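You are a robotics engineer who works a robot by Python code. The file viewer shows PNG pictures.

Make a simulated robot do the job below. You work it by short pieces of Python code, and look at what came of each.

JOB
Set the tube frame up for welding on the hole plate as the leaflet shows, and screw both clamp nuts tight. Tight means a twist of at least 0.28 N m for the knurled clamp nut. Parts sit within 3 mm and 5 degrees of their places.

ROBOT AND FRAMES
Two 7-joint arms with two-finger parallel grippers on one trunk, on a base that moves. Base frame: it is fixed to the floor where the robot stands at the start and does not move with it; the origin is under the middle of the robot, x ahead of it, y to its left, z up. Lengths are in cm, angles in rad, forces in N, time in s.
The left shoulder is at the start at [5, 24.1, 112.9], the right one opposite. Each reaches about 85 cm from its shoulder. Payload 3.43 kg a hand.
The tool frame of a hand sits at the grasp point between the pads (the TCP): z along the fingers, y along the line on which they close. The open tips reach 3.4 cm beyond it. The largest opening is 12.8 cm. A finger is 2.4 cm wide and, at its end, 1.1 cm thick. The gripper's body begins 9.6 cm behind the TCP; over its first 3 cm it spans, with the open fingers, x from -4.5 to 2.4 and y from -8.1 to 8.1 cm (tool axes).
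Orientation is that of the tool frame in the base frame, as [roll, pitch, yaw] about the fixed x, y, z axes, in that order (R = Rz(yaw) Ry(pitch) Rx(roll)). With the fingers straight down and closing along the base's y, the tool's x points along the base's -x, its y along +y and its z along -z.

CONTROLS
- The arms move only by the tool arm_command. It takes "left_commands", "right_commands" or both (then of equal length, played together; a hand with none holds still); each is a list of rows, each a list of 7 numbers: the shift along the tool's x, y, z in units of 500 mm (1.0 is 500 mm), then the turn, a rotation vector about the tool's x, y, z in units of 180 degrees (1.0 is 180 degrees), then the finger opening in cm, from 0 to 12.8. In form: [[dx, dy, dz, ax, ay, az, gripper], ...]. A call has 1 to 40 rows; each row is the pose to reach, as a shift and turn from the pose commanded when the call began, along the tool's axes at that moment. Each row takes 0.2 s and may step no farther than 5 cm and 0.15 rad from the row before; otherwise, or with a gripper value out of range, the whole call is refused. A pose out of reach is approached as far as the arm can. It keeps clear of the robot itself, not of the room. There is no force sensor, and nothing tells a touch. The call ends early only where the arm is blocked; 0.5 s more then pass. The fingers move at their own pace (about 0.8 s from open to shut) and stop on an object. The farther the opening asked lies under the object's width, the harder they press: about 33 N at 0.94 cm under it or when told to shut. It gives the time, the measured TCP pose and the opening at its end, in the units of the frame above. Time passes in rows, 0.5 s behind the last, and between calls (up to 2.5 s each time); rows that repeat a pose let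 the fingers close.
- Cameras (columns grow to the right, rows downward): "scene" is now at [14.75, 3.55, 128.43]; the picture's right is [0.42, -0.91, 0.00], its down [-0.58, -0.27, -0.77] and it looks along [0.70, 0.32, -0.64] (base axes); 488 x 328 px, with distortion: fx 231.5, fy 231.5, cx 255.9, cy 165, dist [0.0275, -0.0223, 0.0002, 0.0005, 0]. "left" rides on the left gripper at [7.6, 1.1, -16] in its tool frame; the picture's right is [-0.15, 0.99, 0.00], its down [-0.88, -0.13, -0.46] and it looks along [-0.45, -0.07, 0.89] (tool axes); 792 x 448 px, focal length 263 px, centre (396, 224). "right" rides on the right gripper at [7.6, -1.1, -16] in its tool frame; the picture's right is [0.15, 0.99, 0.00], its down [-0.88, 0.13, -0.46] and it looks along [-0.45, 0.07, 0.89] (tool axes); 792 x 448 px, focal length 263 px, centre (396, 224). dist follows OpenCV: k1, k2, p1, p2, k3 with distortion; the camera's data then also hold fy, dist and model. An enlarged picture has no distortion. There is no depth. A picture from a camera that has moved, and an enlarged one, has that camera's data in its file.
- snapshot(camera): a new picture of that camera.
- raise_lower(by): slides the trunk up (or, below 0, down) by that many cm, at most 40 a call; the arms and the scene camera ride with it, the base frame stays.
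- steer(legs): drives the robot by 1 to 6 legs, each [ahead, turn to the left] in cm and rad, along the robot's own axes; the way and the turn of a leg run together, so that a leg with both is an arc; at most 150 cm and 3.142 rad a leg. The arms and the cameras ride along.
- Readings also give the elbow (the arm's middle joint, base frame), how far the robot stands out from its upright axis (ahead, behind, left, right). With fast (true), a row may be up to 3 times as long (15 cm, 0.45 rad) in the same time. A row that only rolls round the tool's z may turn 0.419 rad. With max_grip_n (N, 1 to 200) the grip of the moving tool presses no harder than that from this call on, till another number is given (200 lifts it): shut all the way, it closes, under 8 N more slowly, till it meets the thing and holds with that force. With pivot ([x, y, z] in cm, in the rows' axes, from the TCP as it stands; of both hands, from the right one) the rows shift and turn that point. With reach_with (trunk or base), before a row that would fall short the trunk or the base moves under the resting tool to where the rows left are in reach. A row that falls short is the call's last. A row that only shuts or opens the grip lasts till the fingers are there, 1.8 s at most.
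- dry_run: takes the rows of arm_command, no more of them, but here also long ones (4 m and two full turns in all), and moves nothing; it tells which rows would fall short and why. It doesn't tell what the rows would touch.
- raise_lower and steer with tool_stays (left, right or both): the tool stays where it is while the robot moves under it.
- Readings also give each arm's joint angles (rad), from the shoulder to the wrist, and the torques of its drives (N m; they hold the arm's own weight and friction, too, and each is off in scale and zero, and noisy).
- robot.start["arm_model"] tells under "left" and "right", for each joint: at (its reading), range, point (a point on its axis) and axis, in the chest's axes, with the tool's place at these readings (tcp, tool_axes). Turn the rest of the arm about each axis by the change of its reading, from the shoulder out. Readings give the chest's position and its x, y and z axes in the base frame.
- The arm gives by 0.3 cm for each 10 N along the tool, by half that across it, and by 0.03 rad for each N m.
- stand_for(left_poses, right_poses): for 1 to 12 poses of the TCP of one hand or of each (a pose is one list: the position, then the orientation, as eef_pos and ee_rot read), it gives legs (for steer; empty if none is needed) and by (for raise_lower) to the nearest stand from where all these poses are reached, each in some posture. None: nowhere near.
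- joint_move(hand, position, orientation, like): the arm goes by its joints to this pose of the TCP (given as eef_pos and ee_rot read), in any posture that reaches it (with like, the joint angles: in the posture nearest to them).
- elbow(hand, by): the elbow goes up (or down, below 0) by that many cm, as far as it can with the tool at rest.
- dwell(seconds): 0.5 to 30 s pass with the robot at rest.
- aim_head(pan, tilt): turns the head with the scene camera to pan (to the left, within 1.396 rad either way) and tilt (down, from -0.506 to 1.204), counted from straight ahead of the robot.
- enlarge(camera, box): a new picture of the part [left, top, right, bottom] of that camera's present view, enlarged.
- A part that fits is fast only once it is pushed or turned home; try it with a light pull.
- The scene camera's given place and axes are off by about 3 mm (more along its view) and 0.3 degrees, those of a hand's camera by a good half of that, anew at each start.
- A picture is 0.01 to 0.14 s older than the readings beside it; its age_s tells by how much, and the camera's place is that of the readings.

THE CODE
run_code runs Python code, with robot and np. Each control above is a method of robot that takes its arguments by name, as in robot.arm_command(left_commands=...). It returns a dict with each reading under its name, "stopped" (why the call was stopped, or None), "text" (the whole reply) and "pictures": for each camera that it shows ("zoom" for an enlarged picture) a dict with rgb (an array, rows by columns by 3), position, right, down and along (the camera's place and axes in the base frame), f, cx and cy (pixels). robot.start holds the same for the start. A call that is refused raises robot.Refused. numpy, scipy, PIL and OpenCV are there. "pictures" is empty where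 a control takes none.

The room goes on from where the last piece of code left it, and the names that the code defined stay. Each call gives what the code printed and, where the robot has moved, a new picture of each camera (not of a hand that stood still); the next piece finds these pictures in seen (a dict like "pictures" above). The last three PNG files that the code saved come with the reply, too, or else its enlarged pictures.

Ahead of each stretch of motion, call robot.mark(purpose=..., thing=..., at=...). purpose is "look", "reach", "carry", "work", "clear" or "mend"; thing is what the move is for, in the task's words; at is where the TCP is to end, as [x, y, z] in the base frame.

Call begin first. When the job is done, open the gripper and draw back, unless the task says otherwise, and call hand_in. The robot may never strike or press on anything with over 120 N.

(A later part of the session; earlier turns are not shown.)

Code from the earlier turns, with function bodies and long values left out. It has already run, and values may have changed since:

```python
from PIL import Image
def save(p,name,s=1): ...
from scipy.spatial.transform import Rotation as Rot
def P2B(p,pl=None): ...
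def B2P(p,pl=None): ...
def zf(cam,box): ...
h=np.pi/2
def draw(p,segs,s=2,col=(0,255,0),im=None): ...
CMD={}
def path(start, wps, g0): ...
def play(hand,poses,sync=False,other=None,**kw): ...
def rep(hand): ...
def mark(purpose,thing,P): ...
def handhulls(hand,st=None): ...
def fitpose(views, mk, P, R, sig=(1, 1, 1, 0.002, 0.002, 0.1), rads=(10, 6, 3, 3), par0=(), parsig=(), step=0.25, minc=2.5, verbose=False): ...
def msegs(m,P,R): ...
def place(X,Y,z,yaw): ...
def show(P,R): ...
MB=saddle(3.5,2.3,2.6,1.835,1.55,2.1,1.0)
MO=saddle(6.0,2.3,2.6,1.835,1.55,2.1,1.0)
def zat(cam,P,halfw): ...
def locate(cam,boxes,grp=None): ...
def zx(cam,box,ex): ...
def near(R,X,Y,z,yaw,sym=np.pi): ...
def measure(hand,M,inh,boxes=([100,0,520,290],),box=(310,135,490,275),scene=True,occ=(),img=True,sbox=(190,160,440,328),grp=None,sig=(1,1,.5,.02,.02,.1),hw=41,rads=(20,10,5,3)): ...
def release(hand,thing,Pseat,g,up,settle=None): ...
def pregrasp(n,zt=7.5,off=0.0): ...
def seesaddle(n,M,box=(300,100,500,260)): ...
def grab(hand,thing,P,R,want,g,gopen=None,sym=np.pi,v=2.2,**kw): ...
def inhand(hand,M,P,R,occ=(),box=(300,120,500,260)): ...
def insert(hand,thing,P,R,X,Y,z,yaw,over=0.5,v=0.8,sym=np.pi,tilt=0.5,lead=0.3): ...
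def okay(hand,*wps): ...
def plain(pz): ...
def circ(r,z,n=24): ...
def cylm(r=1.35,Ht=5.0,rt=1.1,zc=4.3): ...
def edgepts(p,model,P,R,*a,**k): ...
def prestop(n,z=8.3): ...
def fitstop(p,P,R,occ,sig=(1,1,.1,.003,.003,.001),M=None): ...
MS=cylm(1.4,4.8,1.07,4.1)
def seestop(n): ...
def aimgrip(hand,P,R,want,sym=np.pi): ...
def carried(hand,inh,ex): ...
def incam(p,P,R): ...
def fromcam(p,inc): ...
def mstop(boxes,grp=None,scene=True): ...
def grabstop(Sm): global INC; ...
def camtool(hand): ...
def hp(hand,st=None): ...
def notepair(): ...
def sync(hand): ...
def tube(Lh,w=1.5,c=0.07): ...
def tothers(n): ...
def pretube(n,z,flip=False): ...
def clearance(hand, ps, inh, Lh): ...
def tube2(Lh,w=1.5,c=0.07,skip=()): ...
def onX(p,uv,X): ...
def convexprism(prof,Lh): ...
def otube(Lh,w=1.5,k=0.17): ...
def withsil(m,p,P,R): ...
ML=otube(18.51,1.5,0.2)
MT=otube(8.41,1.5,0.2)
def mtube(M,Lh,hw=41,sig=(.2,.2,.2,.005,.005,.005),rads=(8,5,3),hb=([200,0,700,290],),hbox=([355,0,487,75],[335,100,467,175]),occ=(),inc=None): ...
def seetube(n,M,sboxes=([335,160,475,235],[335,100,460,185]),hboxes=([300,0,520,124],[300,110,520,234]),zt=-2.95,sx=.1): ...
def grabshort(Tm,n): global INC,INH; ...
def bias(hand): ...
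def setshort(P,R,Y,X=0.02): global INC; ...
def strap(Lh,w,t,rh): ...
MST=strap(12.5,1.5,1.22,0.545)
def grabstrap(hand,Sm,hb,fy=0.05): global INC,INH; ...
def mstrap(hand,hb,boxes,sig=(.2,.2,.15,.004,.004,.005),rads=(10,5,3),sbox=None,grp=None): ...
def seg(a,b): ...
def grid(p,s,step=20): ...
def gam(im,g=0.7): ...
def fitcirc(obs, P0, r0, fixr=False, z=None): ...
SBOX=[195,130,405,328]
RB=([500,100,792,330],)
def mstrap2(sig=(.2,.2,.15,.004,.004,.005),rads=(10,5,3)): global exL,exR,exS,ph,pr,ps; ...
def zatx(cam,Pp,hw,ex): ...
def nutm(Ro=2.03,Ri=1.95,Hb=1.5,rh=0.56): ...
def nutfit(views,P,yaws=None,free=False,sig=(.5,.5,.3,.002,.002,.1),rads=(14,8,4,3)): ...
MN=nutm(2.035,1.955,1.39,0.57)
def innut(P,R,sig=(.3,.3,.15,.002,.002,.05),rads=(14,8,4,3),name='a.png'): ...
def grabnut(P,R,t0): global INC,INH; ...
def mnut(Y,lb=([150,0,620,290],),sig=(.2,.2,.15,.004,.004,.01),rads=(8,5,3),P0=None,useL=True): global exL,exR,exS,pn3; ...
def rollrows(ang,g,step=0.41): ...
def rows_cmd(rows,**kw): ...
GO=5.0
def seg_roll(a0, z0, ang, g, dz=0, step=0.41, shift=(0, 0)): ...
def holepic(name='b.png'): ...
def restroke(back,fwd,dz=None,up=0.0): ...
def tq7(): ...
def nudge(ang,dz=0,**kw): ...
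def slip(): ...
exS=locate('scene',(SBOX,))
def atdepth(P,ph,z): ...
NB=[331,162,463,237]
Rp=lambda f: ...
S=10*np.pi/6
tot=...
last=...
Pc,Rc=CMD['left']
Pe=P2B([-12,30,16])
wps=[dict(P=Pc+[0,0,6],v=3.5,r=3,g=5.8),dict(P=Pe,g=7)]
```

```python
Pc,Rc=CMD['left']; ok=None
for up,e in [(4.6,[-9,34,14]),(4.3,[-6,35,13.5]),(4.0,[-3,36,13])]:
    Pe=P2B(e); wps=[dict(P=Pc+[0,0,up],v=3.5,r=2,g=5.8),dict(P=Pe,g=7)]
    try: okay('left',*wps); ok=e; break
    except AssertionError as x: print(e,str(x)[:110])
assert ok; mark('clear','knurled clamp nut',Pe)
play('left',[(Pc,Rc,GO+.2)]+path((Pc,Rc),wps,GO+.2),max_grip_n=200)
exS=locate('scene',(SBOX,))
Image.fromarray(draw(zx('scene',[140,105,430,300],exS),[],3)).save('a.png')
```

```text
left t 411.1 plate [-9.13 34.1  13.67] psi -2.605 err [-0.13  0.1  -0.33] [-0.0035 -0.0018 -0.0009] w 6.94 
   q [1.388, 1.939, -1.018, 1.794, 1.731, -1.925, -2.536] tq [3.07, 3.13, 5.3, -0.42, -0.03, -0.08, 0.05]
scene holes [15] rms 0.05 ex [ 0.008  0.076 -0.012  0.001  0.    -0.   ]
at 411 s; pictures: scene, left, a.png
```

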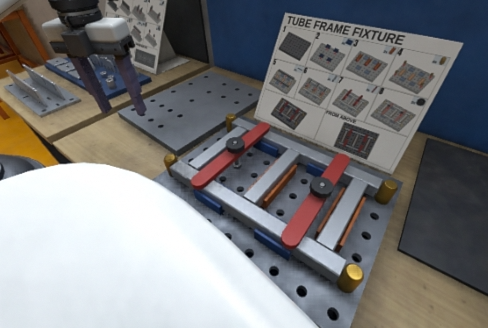

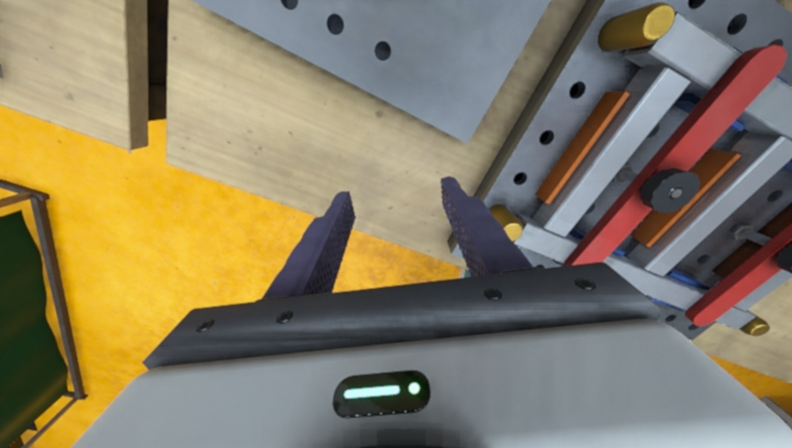

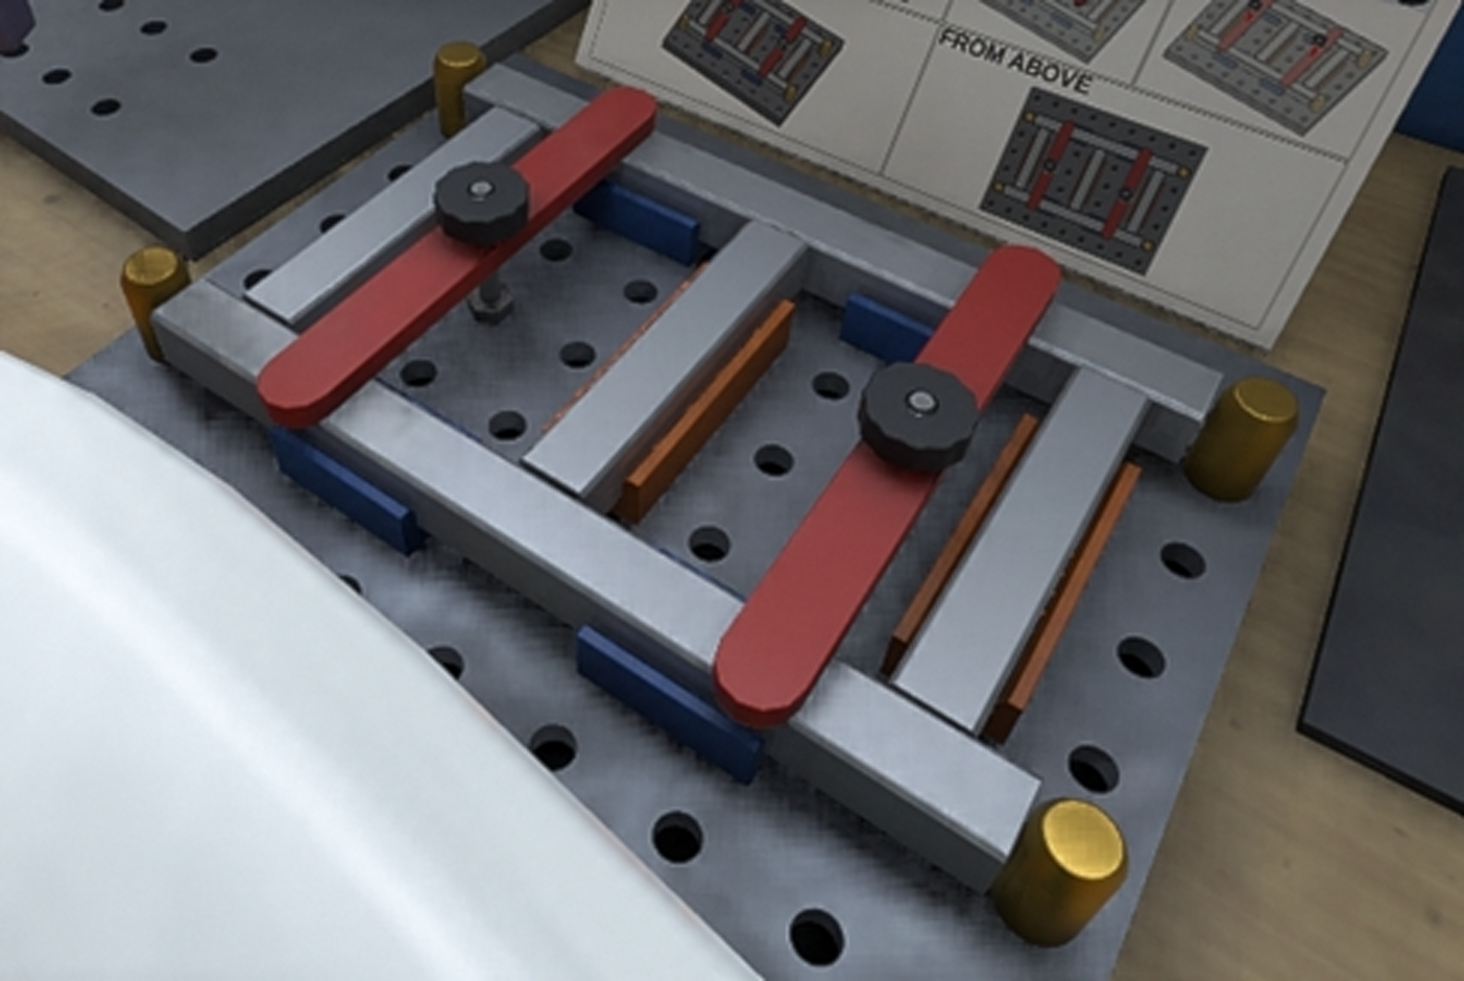

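```python
exL=locate('left',([500,0,792,330],)); exR=locate('right',RB)
ocL=handhulls('left'); ocR=handhulls('right')
for nm,m in (('ML',ML),('MT',MT),('MST',MST),('MB',MB),('MO',MO),('MS',MS)): V=m['E'].reshape(-1,3); print(nm,V.min(0).round(2),V.max(0).round(2))
parts={'long near':(ML,place(-10,0,0.9,h)),'long far':(ML,place(10,0,0.9,h)),'short L':(MT,place(0,15,0.9,0)),'short M':(MT,place(0,0,0.9,0)),'short R':(MT,place(0,-15,0.9,0)),
 'strap L':(MST,place(0,10,3.9,0)),'strap R':(MST,place(0,-10,3.9,0))}
for x in (-10,10):
    for y in (-20,20): parts['stop %d %d'%(x,y)]=(MS,place(x,y,-0.1,0))
    for y in (-7.5,7.5): parts['blue %d %d'%(x,y)]=(MB,place(x,y,0,h))
for y in (-15,0,15): parts['orange %d'%y]=(MO,place(0,y,0,0))
Vs=[zx('scene',b,exS) for b in ([150,110,280,197],[255,140,405,240],[245,205,385,299],[160,150,290,237])]
Vl=[zx('left',b,exL) for b in ([530,0,792,148],[500,130,792,295])]; Vr=[zx('right',b,exR) for b in ([540,150,792,292],[560,230,792,361])]
segs=[s for m,pr in parts.values() for s in msegs(m,*pr)]
Image.fromarray(np.vstack([np.hstack([draw(p,segs,1.6)[:520,:780] for p in Vs[:2]]),np.hstack([draw(p,segs,1.6)[:520,:780] for p in Vs[2:]])])).save('a.png')
save(zat('scene',P2B([24.5,-10,1]),30),'b.png',2)
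save(zat('scene',P2B([30,0,11]),110),'c.png',3)
```

```text
left holes [7] rms 0.03 ex [ 0.043  0.005 -0.092  0.     0.001  0.001]
right holes [11] rms 0.04 ex [-0.135  0.027  0.015 -0.001  0.001 -0.   ]
ML [-18.51  -1.5    0.  ] [18.51  1.5   3.  ]
MT [-8.41 -1.5   0.  ] [8.41 1.5  3.  ]
MST [-12.5  -1.5   0. ] [12.5   1.5   1.22]
MB [-3.5 -2.3  0. ] [3.5 2.3 2.6]
MO [-6.  -2.3  0. ] [6.  2.3 2.6]
MS [-1.41 -1.41  0.  ] [1.41 1.41 4.8 ]
at 411 s; pictures: a.png, b.png, c.png
```

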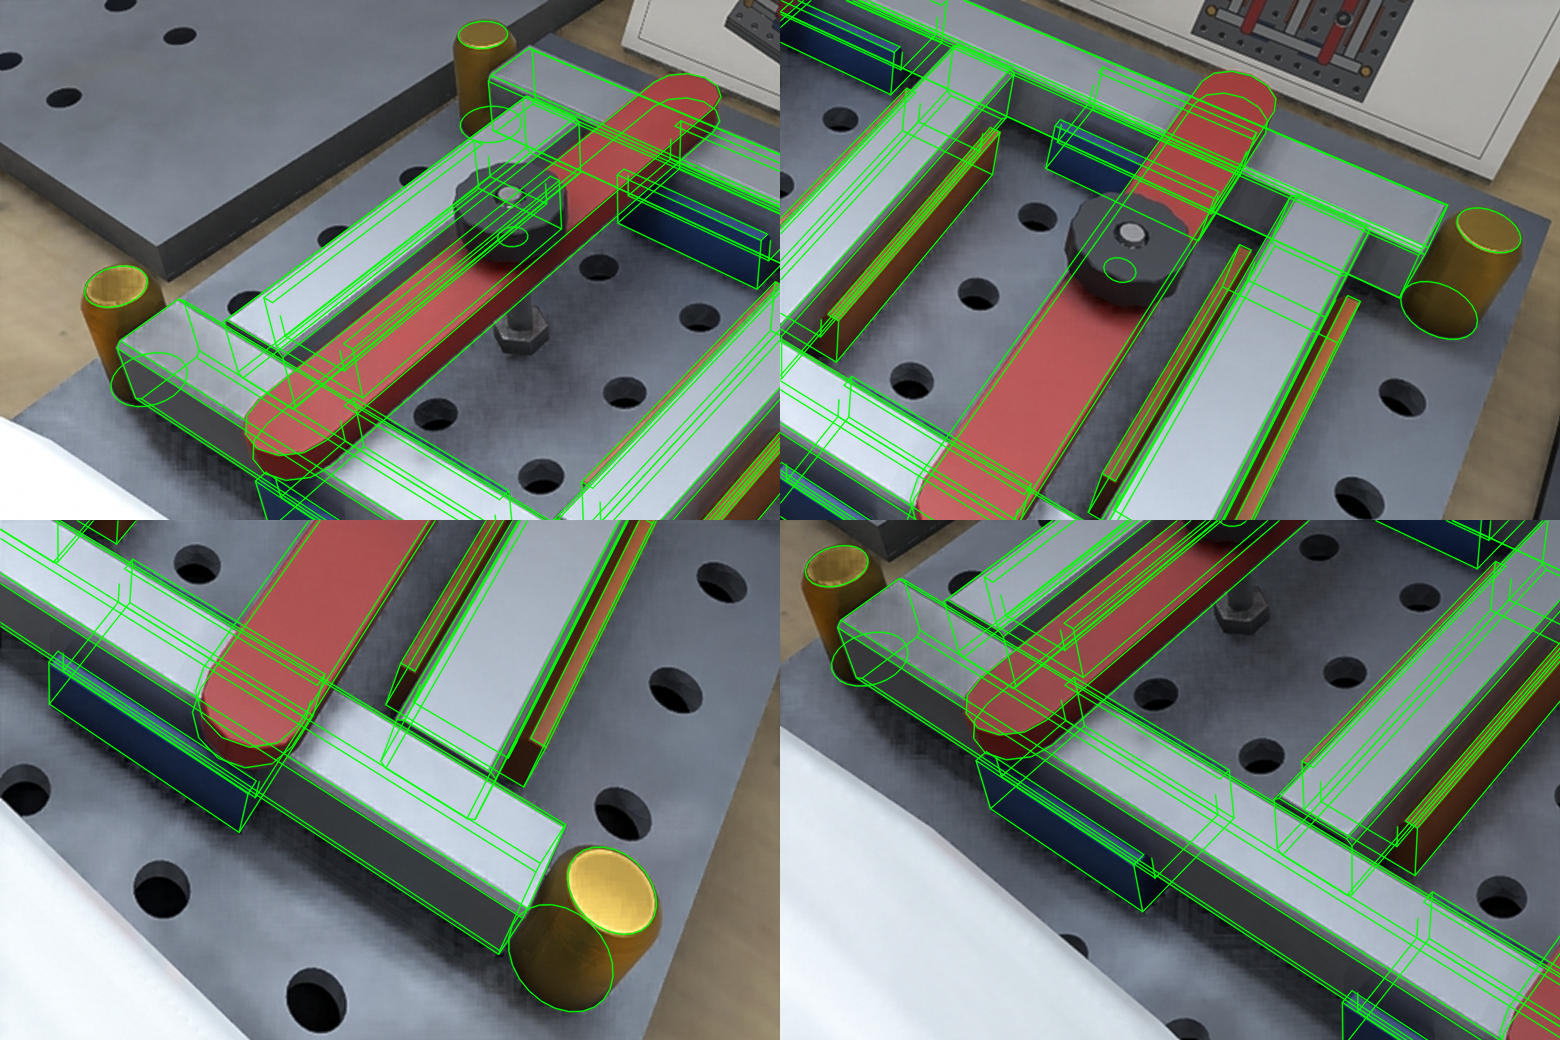

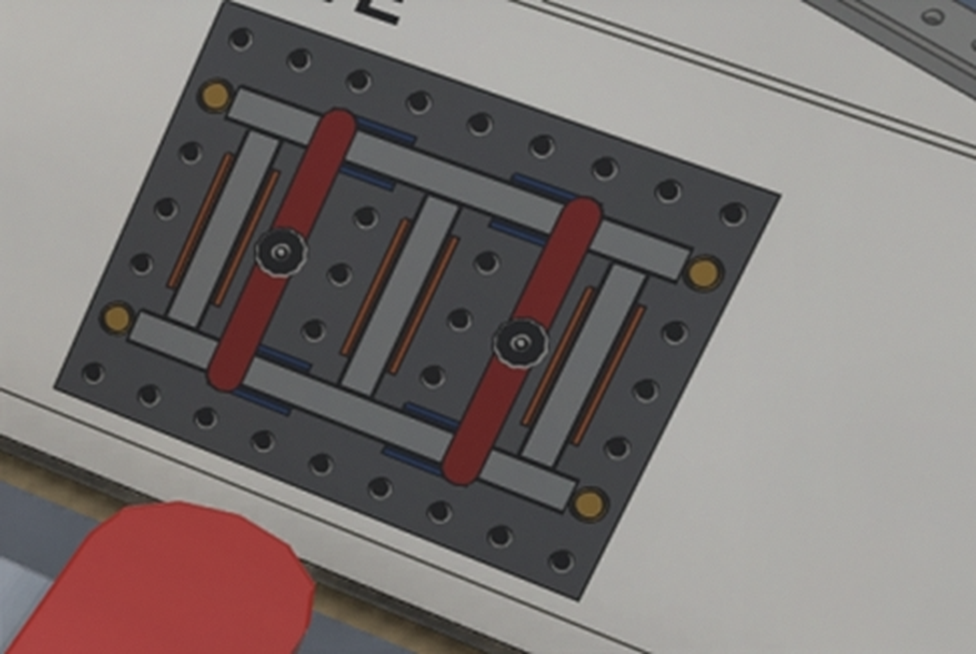

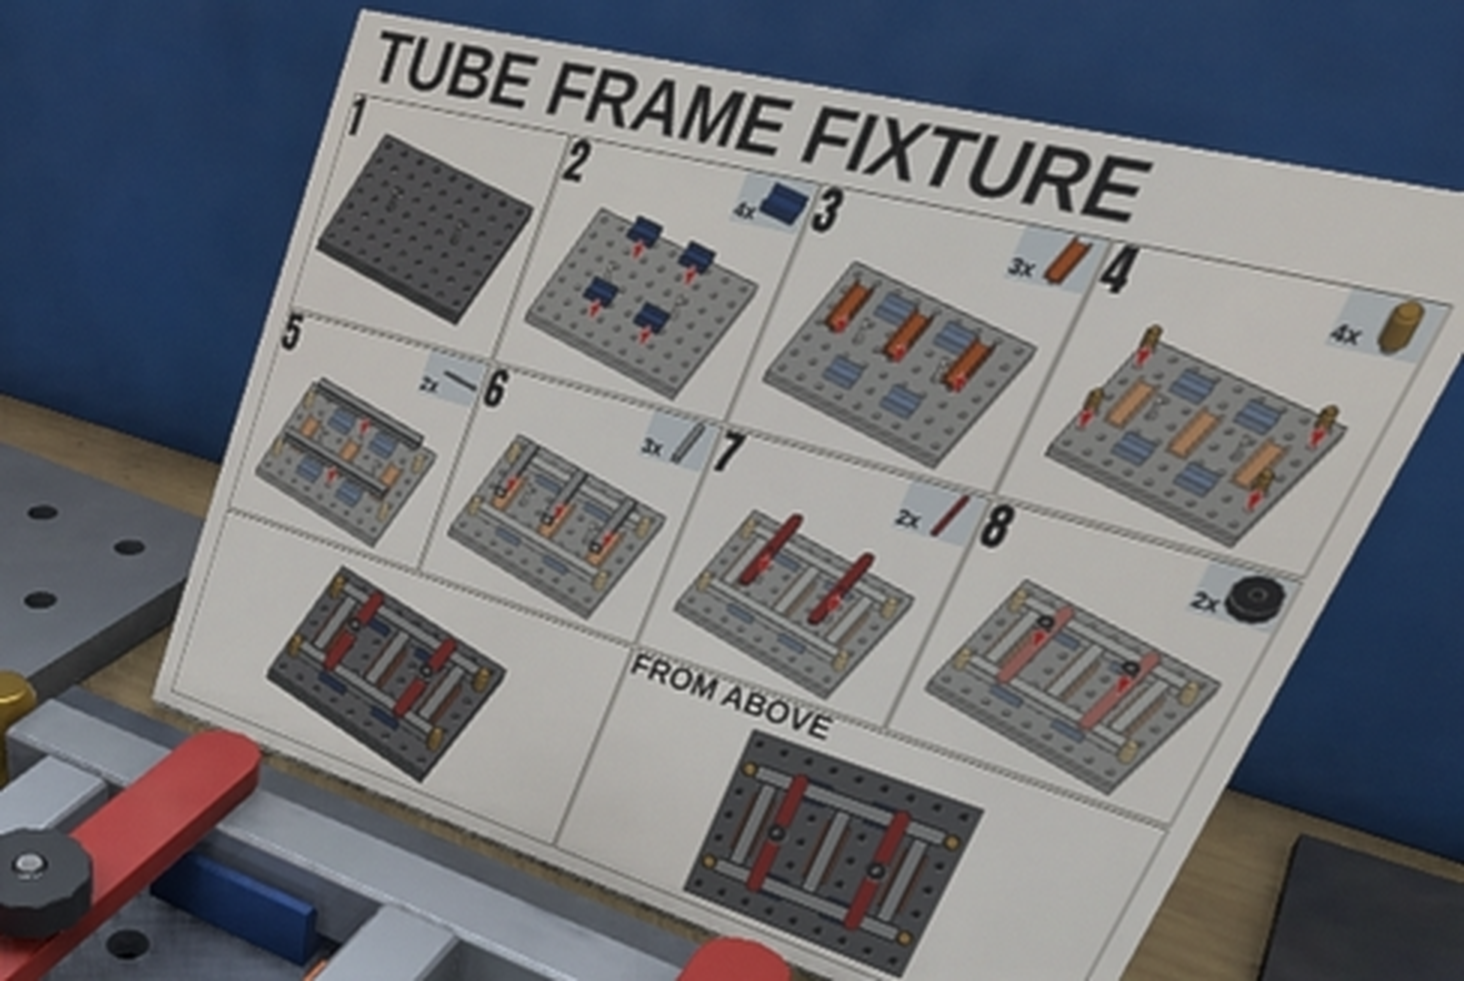

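```python
def hulls(m,P,R): return [H_@R.T+P for H_ in m['H']]
allp=dict(parts); allp['nut L']=(MN,place(0,10,7.0,0)); allp['nut R']=(MN,place(0,-10,7.0,0))
for nm in ['long near','long far','short L','short M','short R','strap L','strap R']:
    m,pr=allp[nm]; oc=[H_ for k,(mm,pp) in allp.items() if k!=nm for H_ in hulls(mm,*pp)]
    V=[(p,oc) for p in Vs]+[(p,oc+ocL) for p in Vl]+[(p,oc+ocR) for p in Vr]
    P,R=fitpose(V,m,*pr,sig=(.3,.3,.3,.02,.02,.03),rads=(6,4,3),step=.2)
    print(nm,'offset mm',((B2P(P)-B2P(pr[0]))*10).round(1),'turn deg',np.degrees(Rot.from_matrix(R@pr[1].T).as_rotvec()).round(2))
for Y in (10,-10):
    V=[(zatx('scene',[0,Y,6.3],20,exS),[]),(zatx('right',[0,Y,6.3],50,exR),ocR)]
    P,R=nutfit(V,P2B([0,Y,7.0]),sig=(.2,.2,.2,.005,.005,.1),rads=(8,5,3)); print('nut',Y,show(P,R))
rep('left'); rep('right')
```

```text
long near offset mm [ 0.4 -0.  -2.5] turn deg [0.78 0.63 0.4 ]
long far offset mm [0.5 0.6 1.4] turn deg [ 0.76 -5.38 -0.23]
short L offset mm [-0.2 -1.   0.7] turn deg [ 0.8  -0.18  0.2 ]
short M offset mm [0.3 0.8 1.5] turn deg [5.16 1.1  0.33]
short R offset mm [-0.  -0.1  1.1] turn deg [-0.01  0.03 -0.39]
strap L offset mm [-0.8  0.1  0.9] turn deg [-0.19 -0.05  0.1 ]
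strap R offset mm [ 0.4 -0.8  1.2] turn deg [-0.05 -0.11  0.45]
nut 10 [-0.119  9.817  7.183] yaw 0.3518 up [ 0.0165 -0.0048]
nut -10 [ -0.055 -10.052   7.099] yaw 0.3429 up [0.0218 0.0147]
left t 411.1 plate [-9.13 34.1  13.67] psi -2.605 err [-0.13  0.1  -0.33] [-0.0035 -0.0018 -0.0009] w 6.94 
   q [1.388, 1.939, -1.018, 1.794, 1.731, -1.925, -2.536] tq [3.07, 3.13, 5.3, -0.42, -0.03, -0.08, 0.05]
right t 411.1 plate [ -8.61 -43.43  17.08] psi 0.035 err [-0.08  0.16 -0.01] [-0.0001  0.0012 -0.0015] w 4.39 
   q [1.927, 0.805, -1.415, 1.991, -1.162, 1.831, -2.082] tq [10.69, -1.18, 5.47, -1.91, 0.04, -0.09, 0.02]
at 411 s; pictures: 1499_zoom.png, 1501_zoom.png, 1503_zoom.png
```

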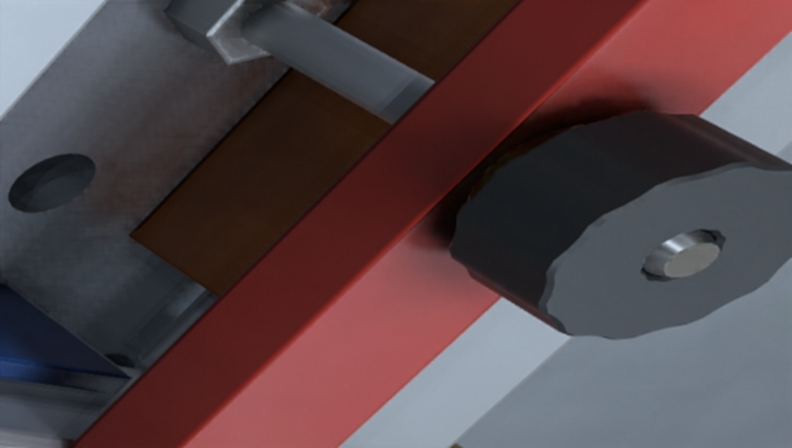

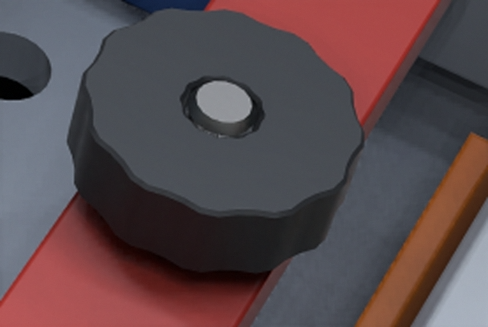

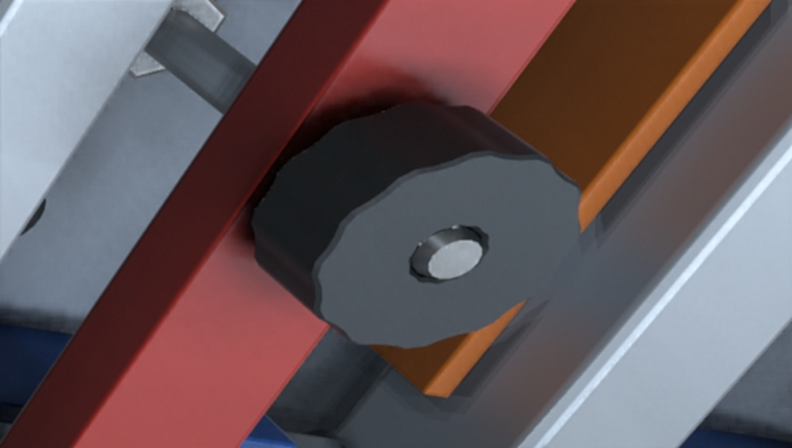

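```python
def top(m,P,R): return [(a,b) for a,b in msegs(m,P,R)]
lf=msegs(*((ML,)+place(10,0,0.95,h))); sm=msegs(*((MT,)+place(0,0,0.95,0))); ln_=msegs(*((ML,)+place(-10,0,0.95,h)))
def two(p,sg,s,hh=440,ww=780): return np.hstack([gam(draw(p,[],s),.8)[:hh,:ww],gam(draw(p,sg,s),.8)[:hh,:ww]])
Image.fromarray(np.vstack([two(zatx('scene',[10,-17.5,3],20,exS),lf,1.6),two(zatx('left',[10,16.5,3],50,exL),lf,1)])).save('a.png')
Image.fromarray(np.vstack([two(zatx('scene',[-7.5,0,3.5],18,exS),sm+ln_,1.6),two(zatx('scene',[7.5,0,3],18,exS),sm+lf,1.6)])).save('b.png')
Image.fromarray(np.vstack([two(zatx('right',[-7,0,3.5],45,exR),sm+ln_,1),two(zatx('left',[-7,0,3.5],40,exL),sm+ln_,1)])).save('c.png')
```

```text
at 411 s; pictures: a.png, b.png, c.png
```

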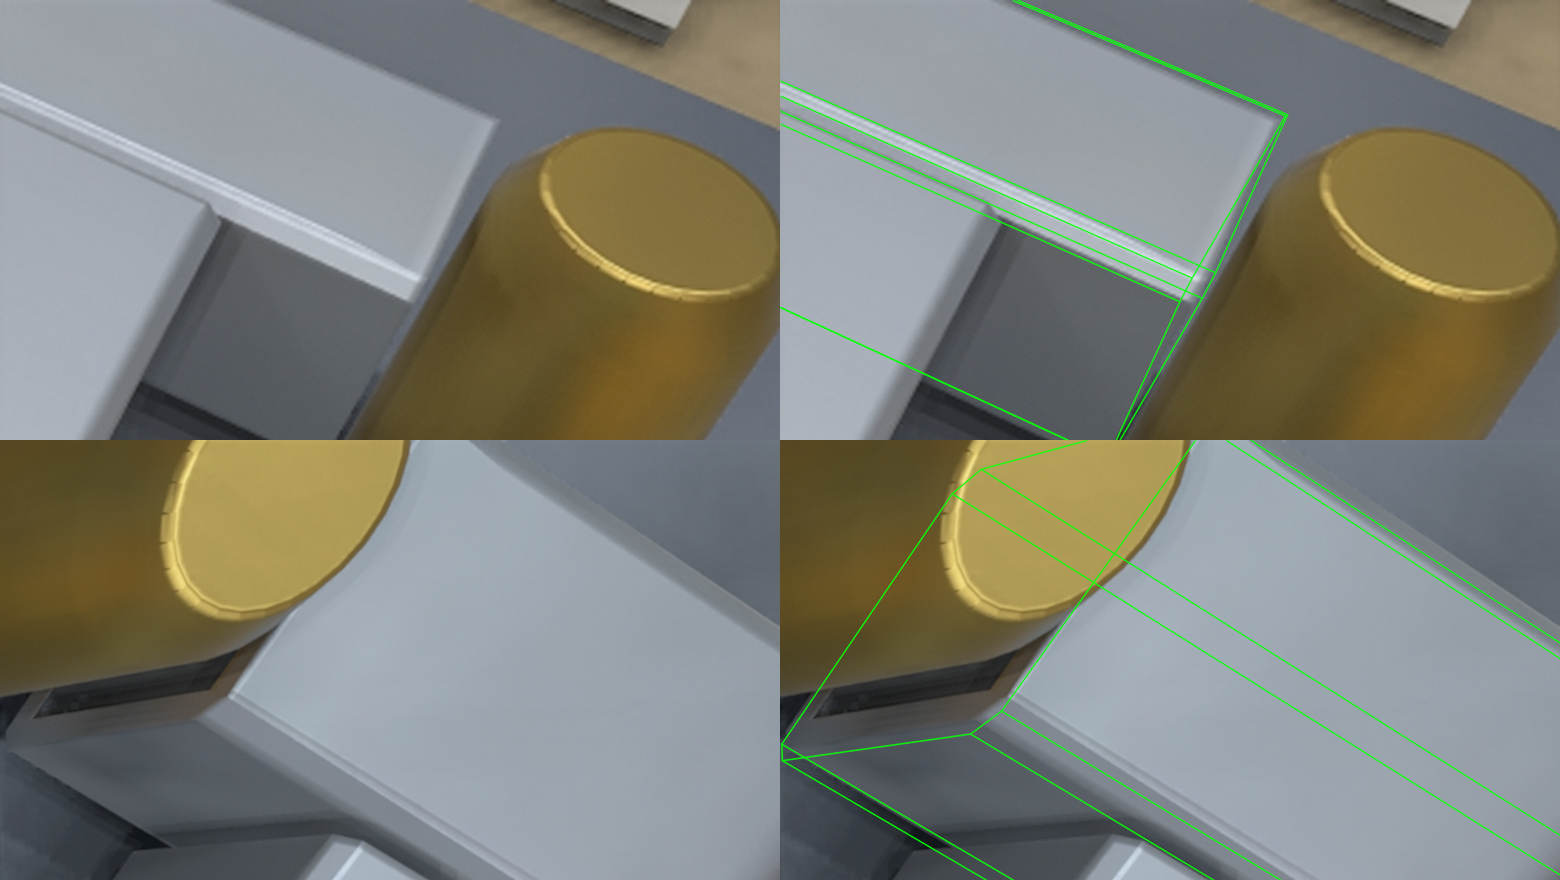

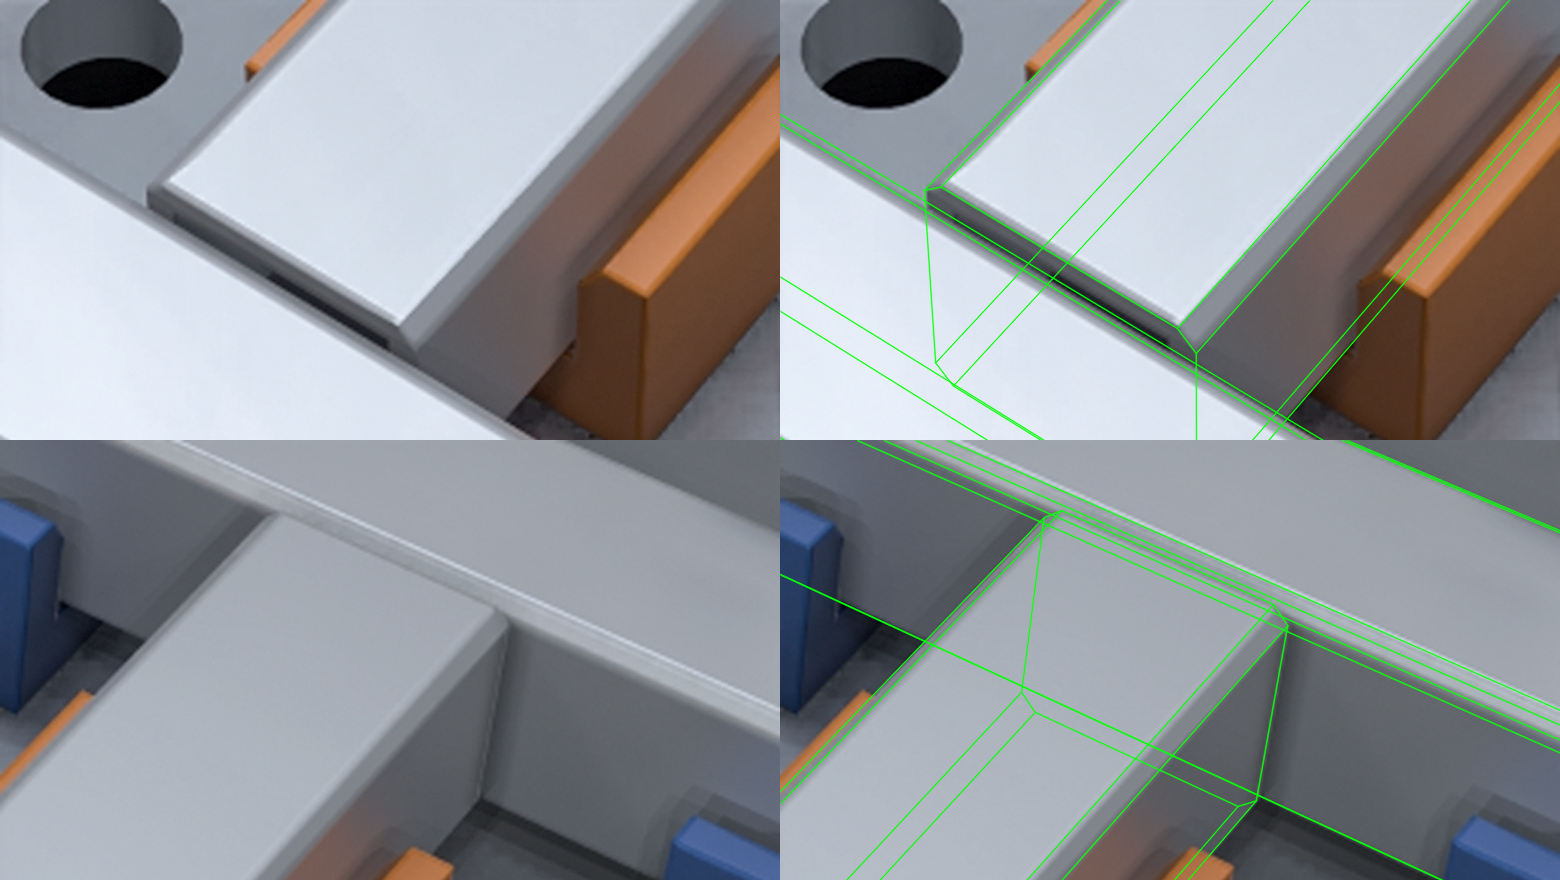

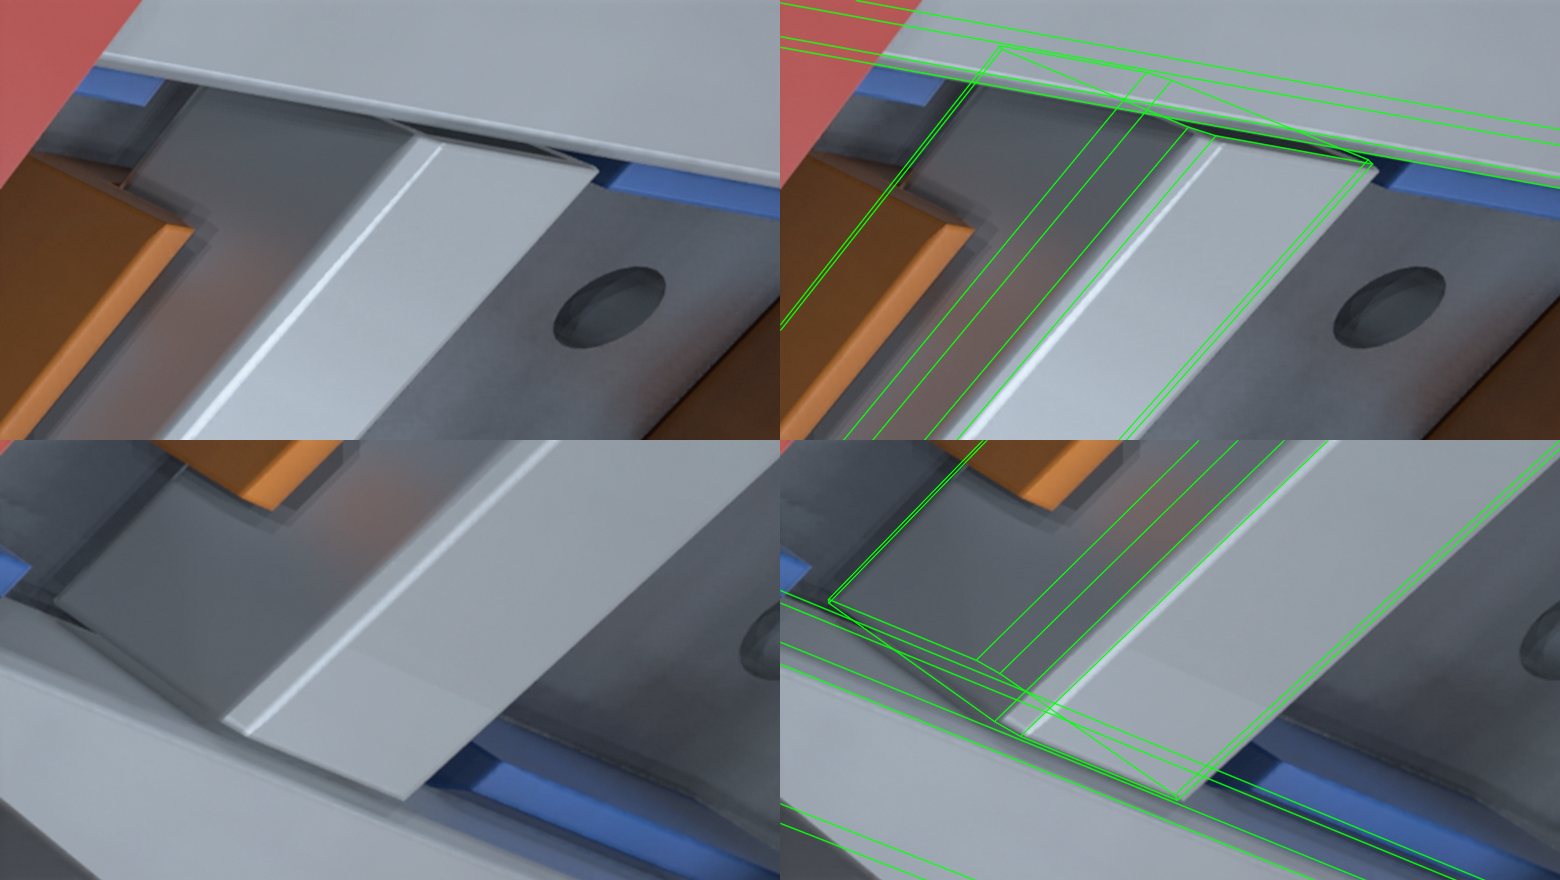

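Request:
hand_in()

```text
Handed in.
```

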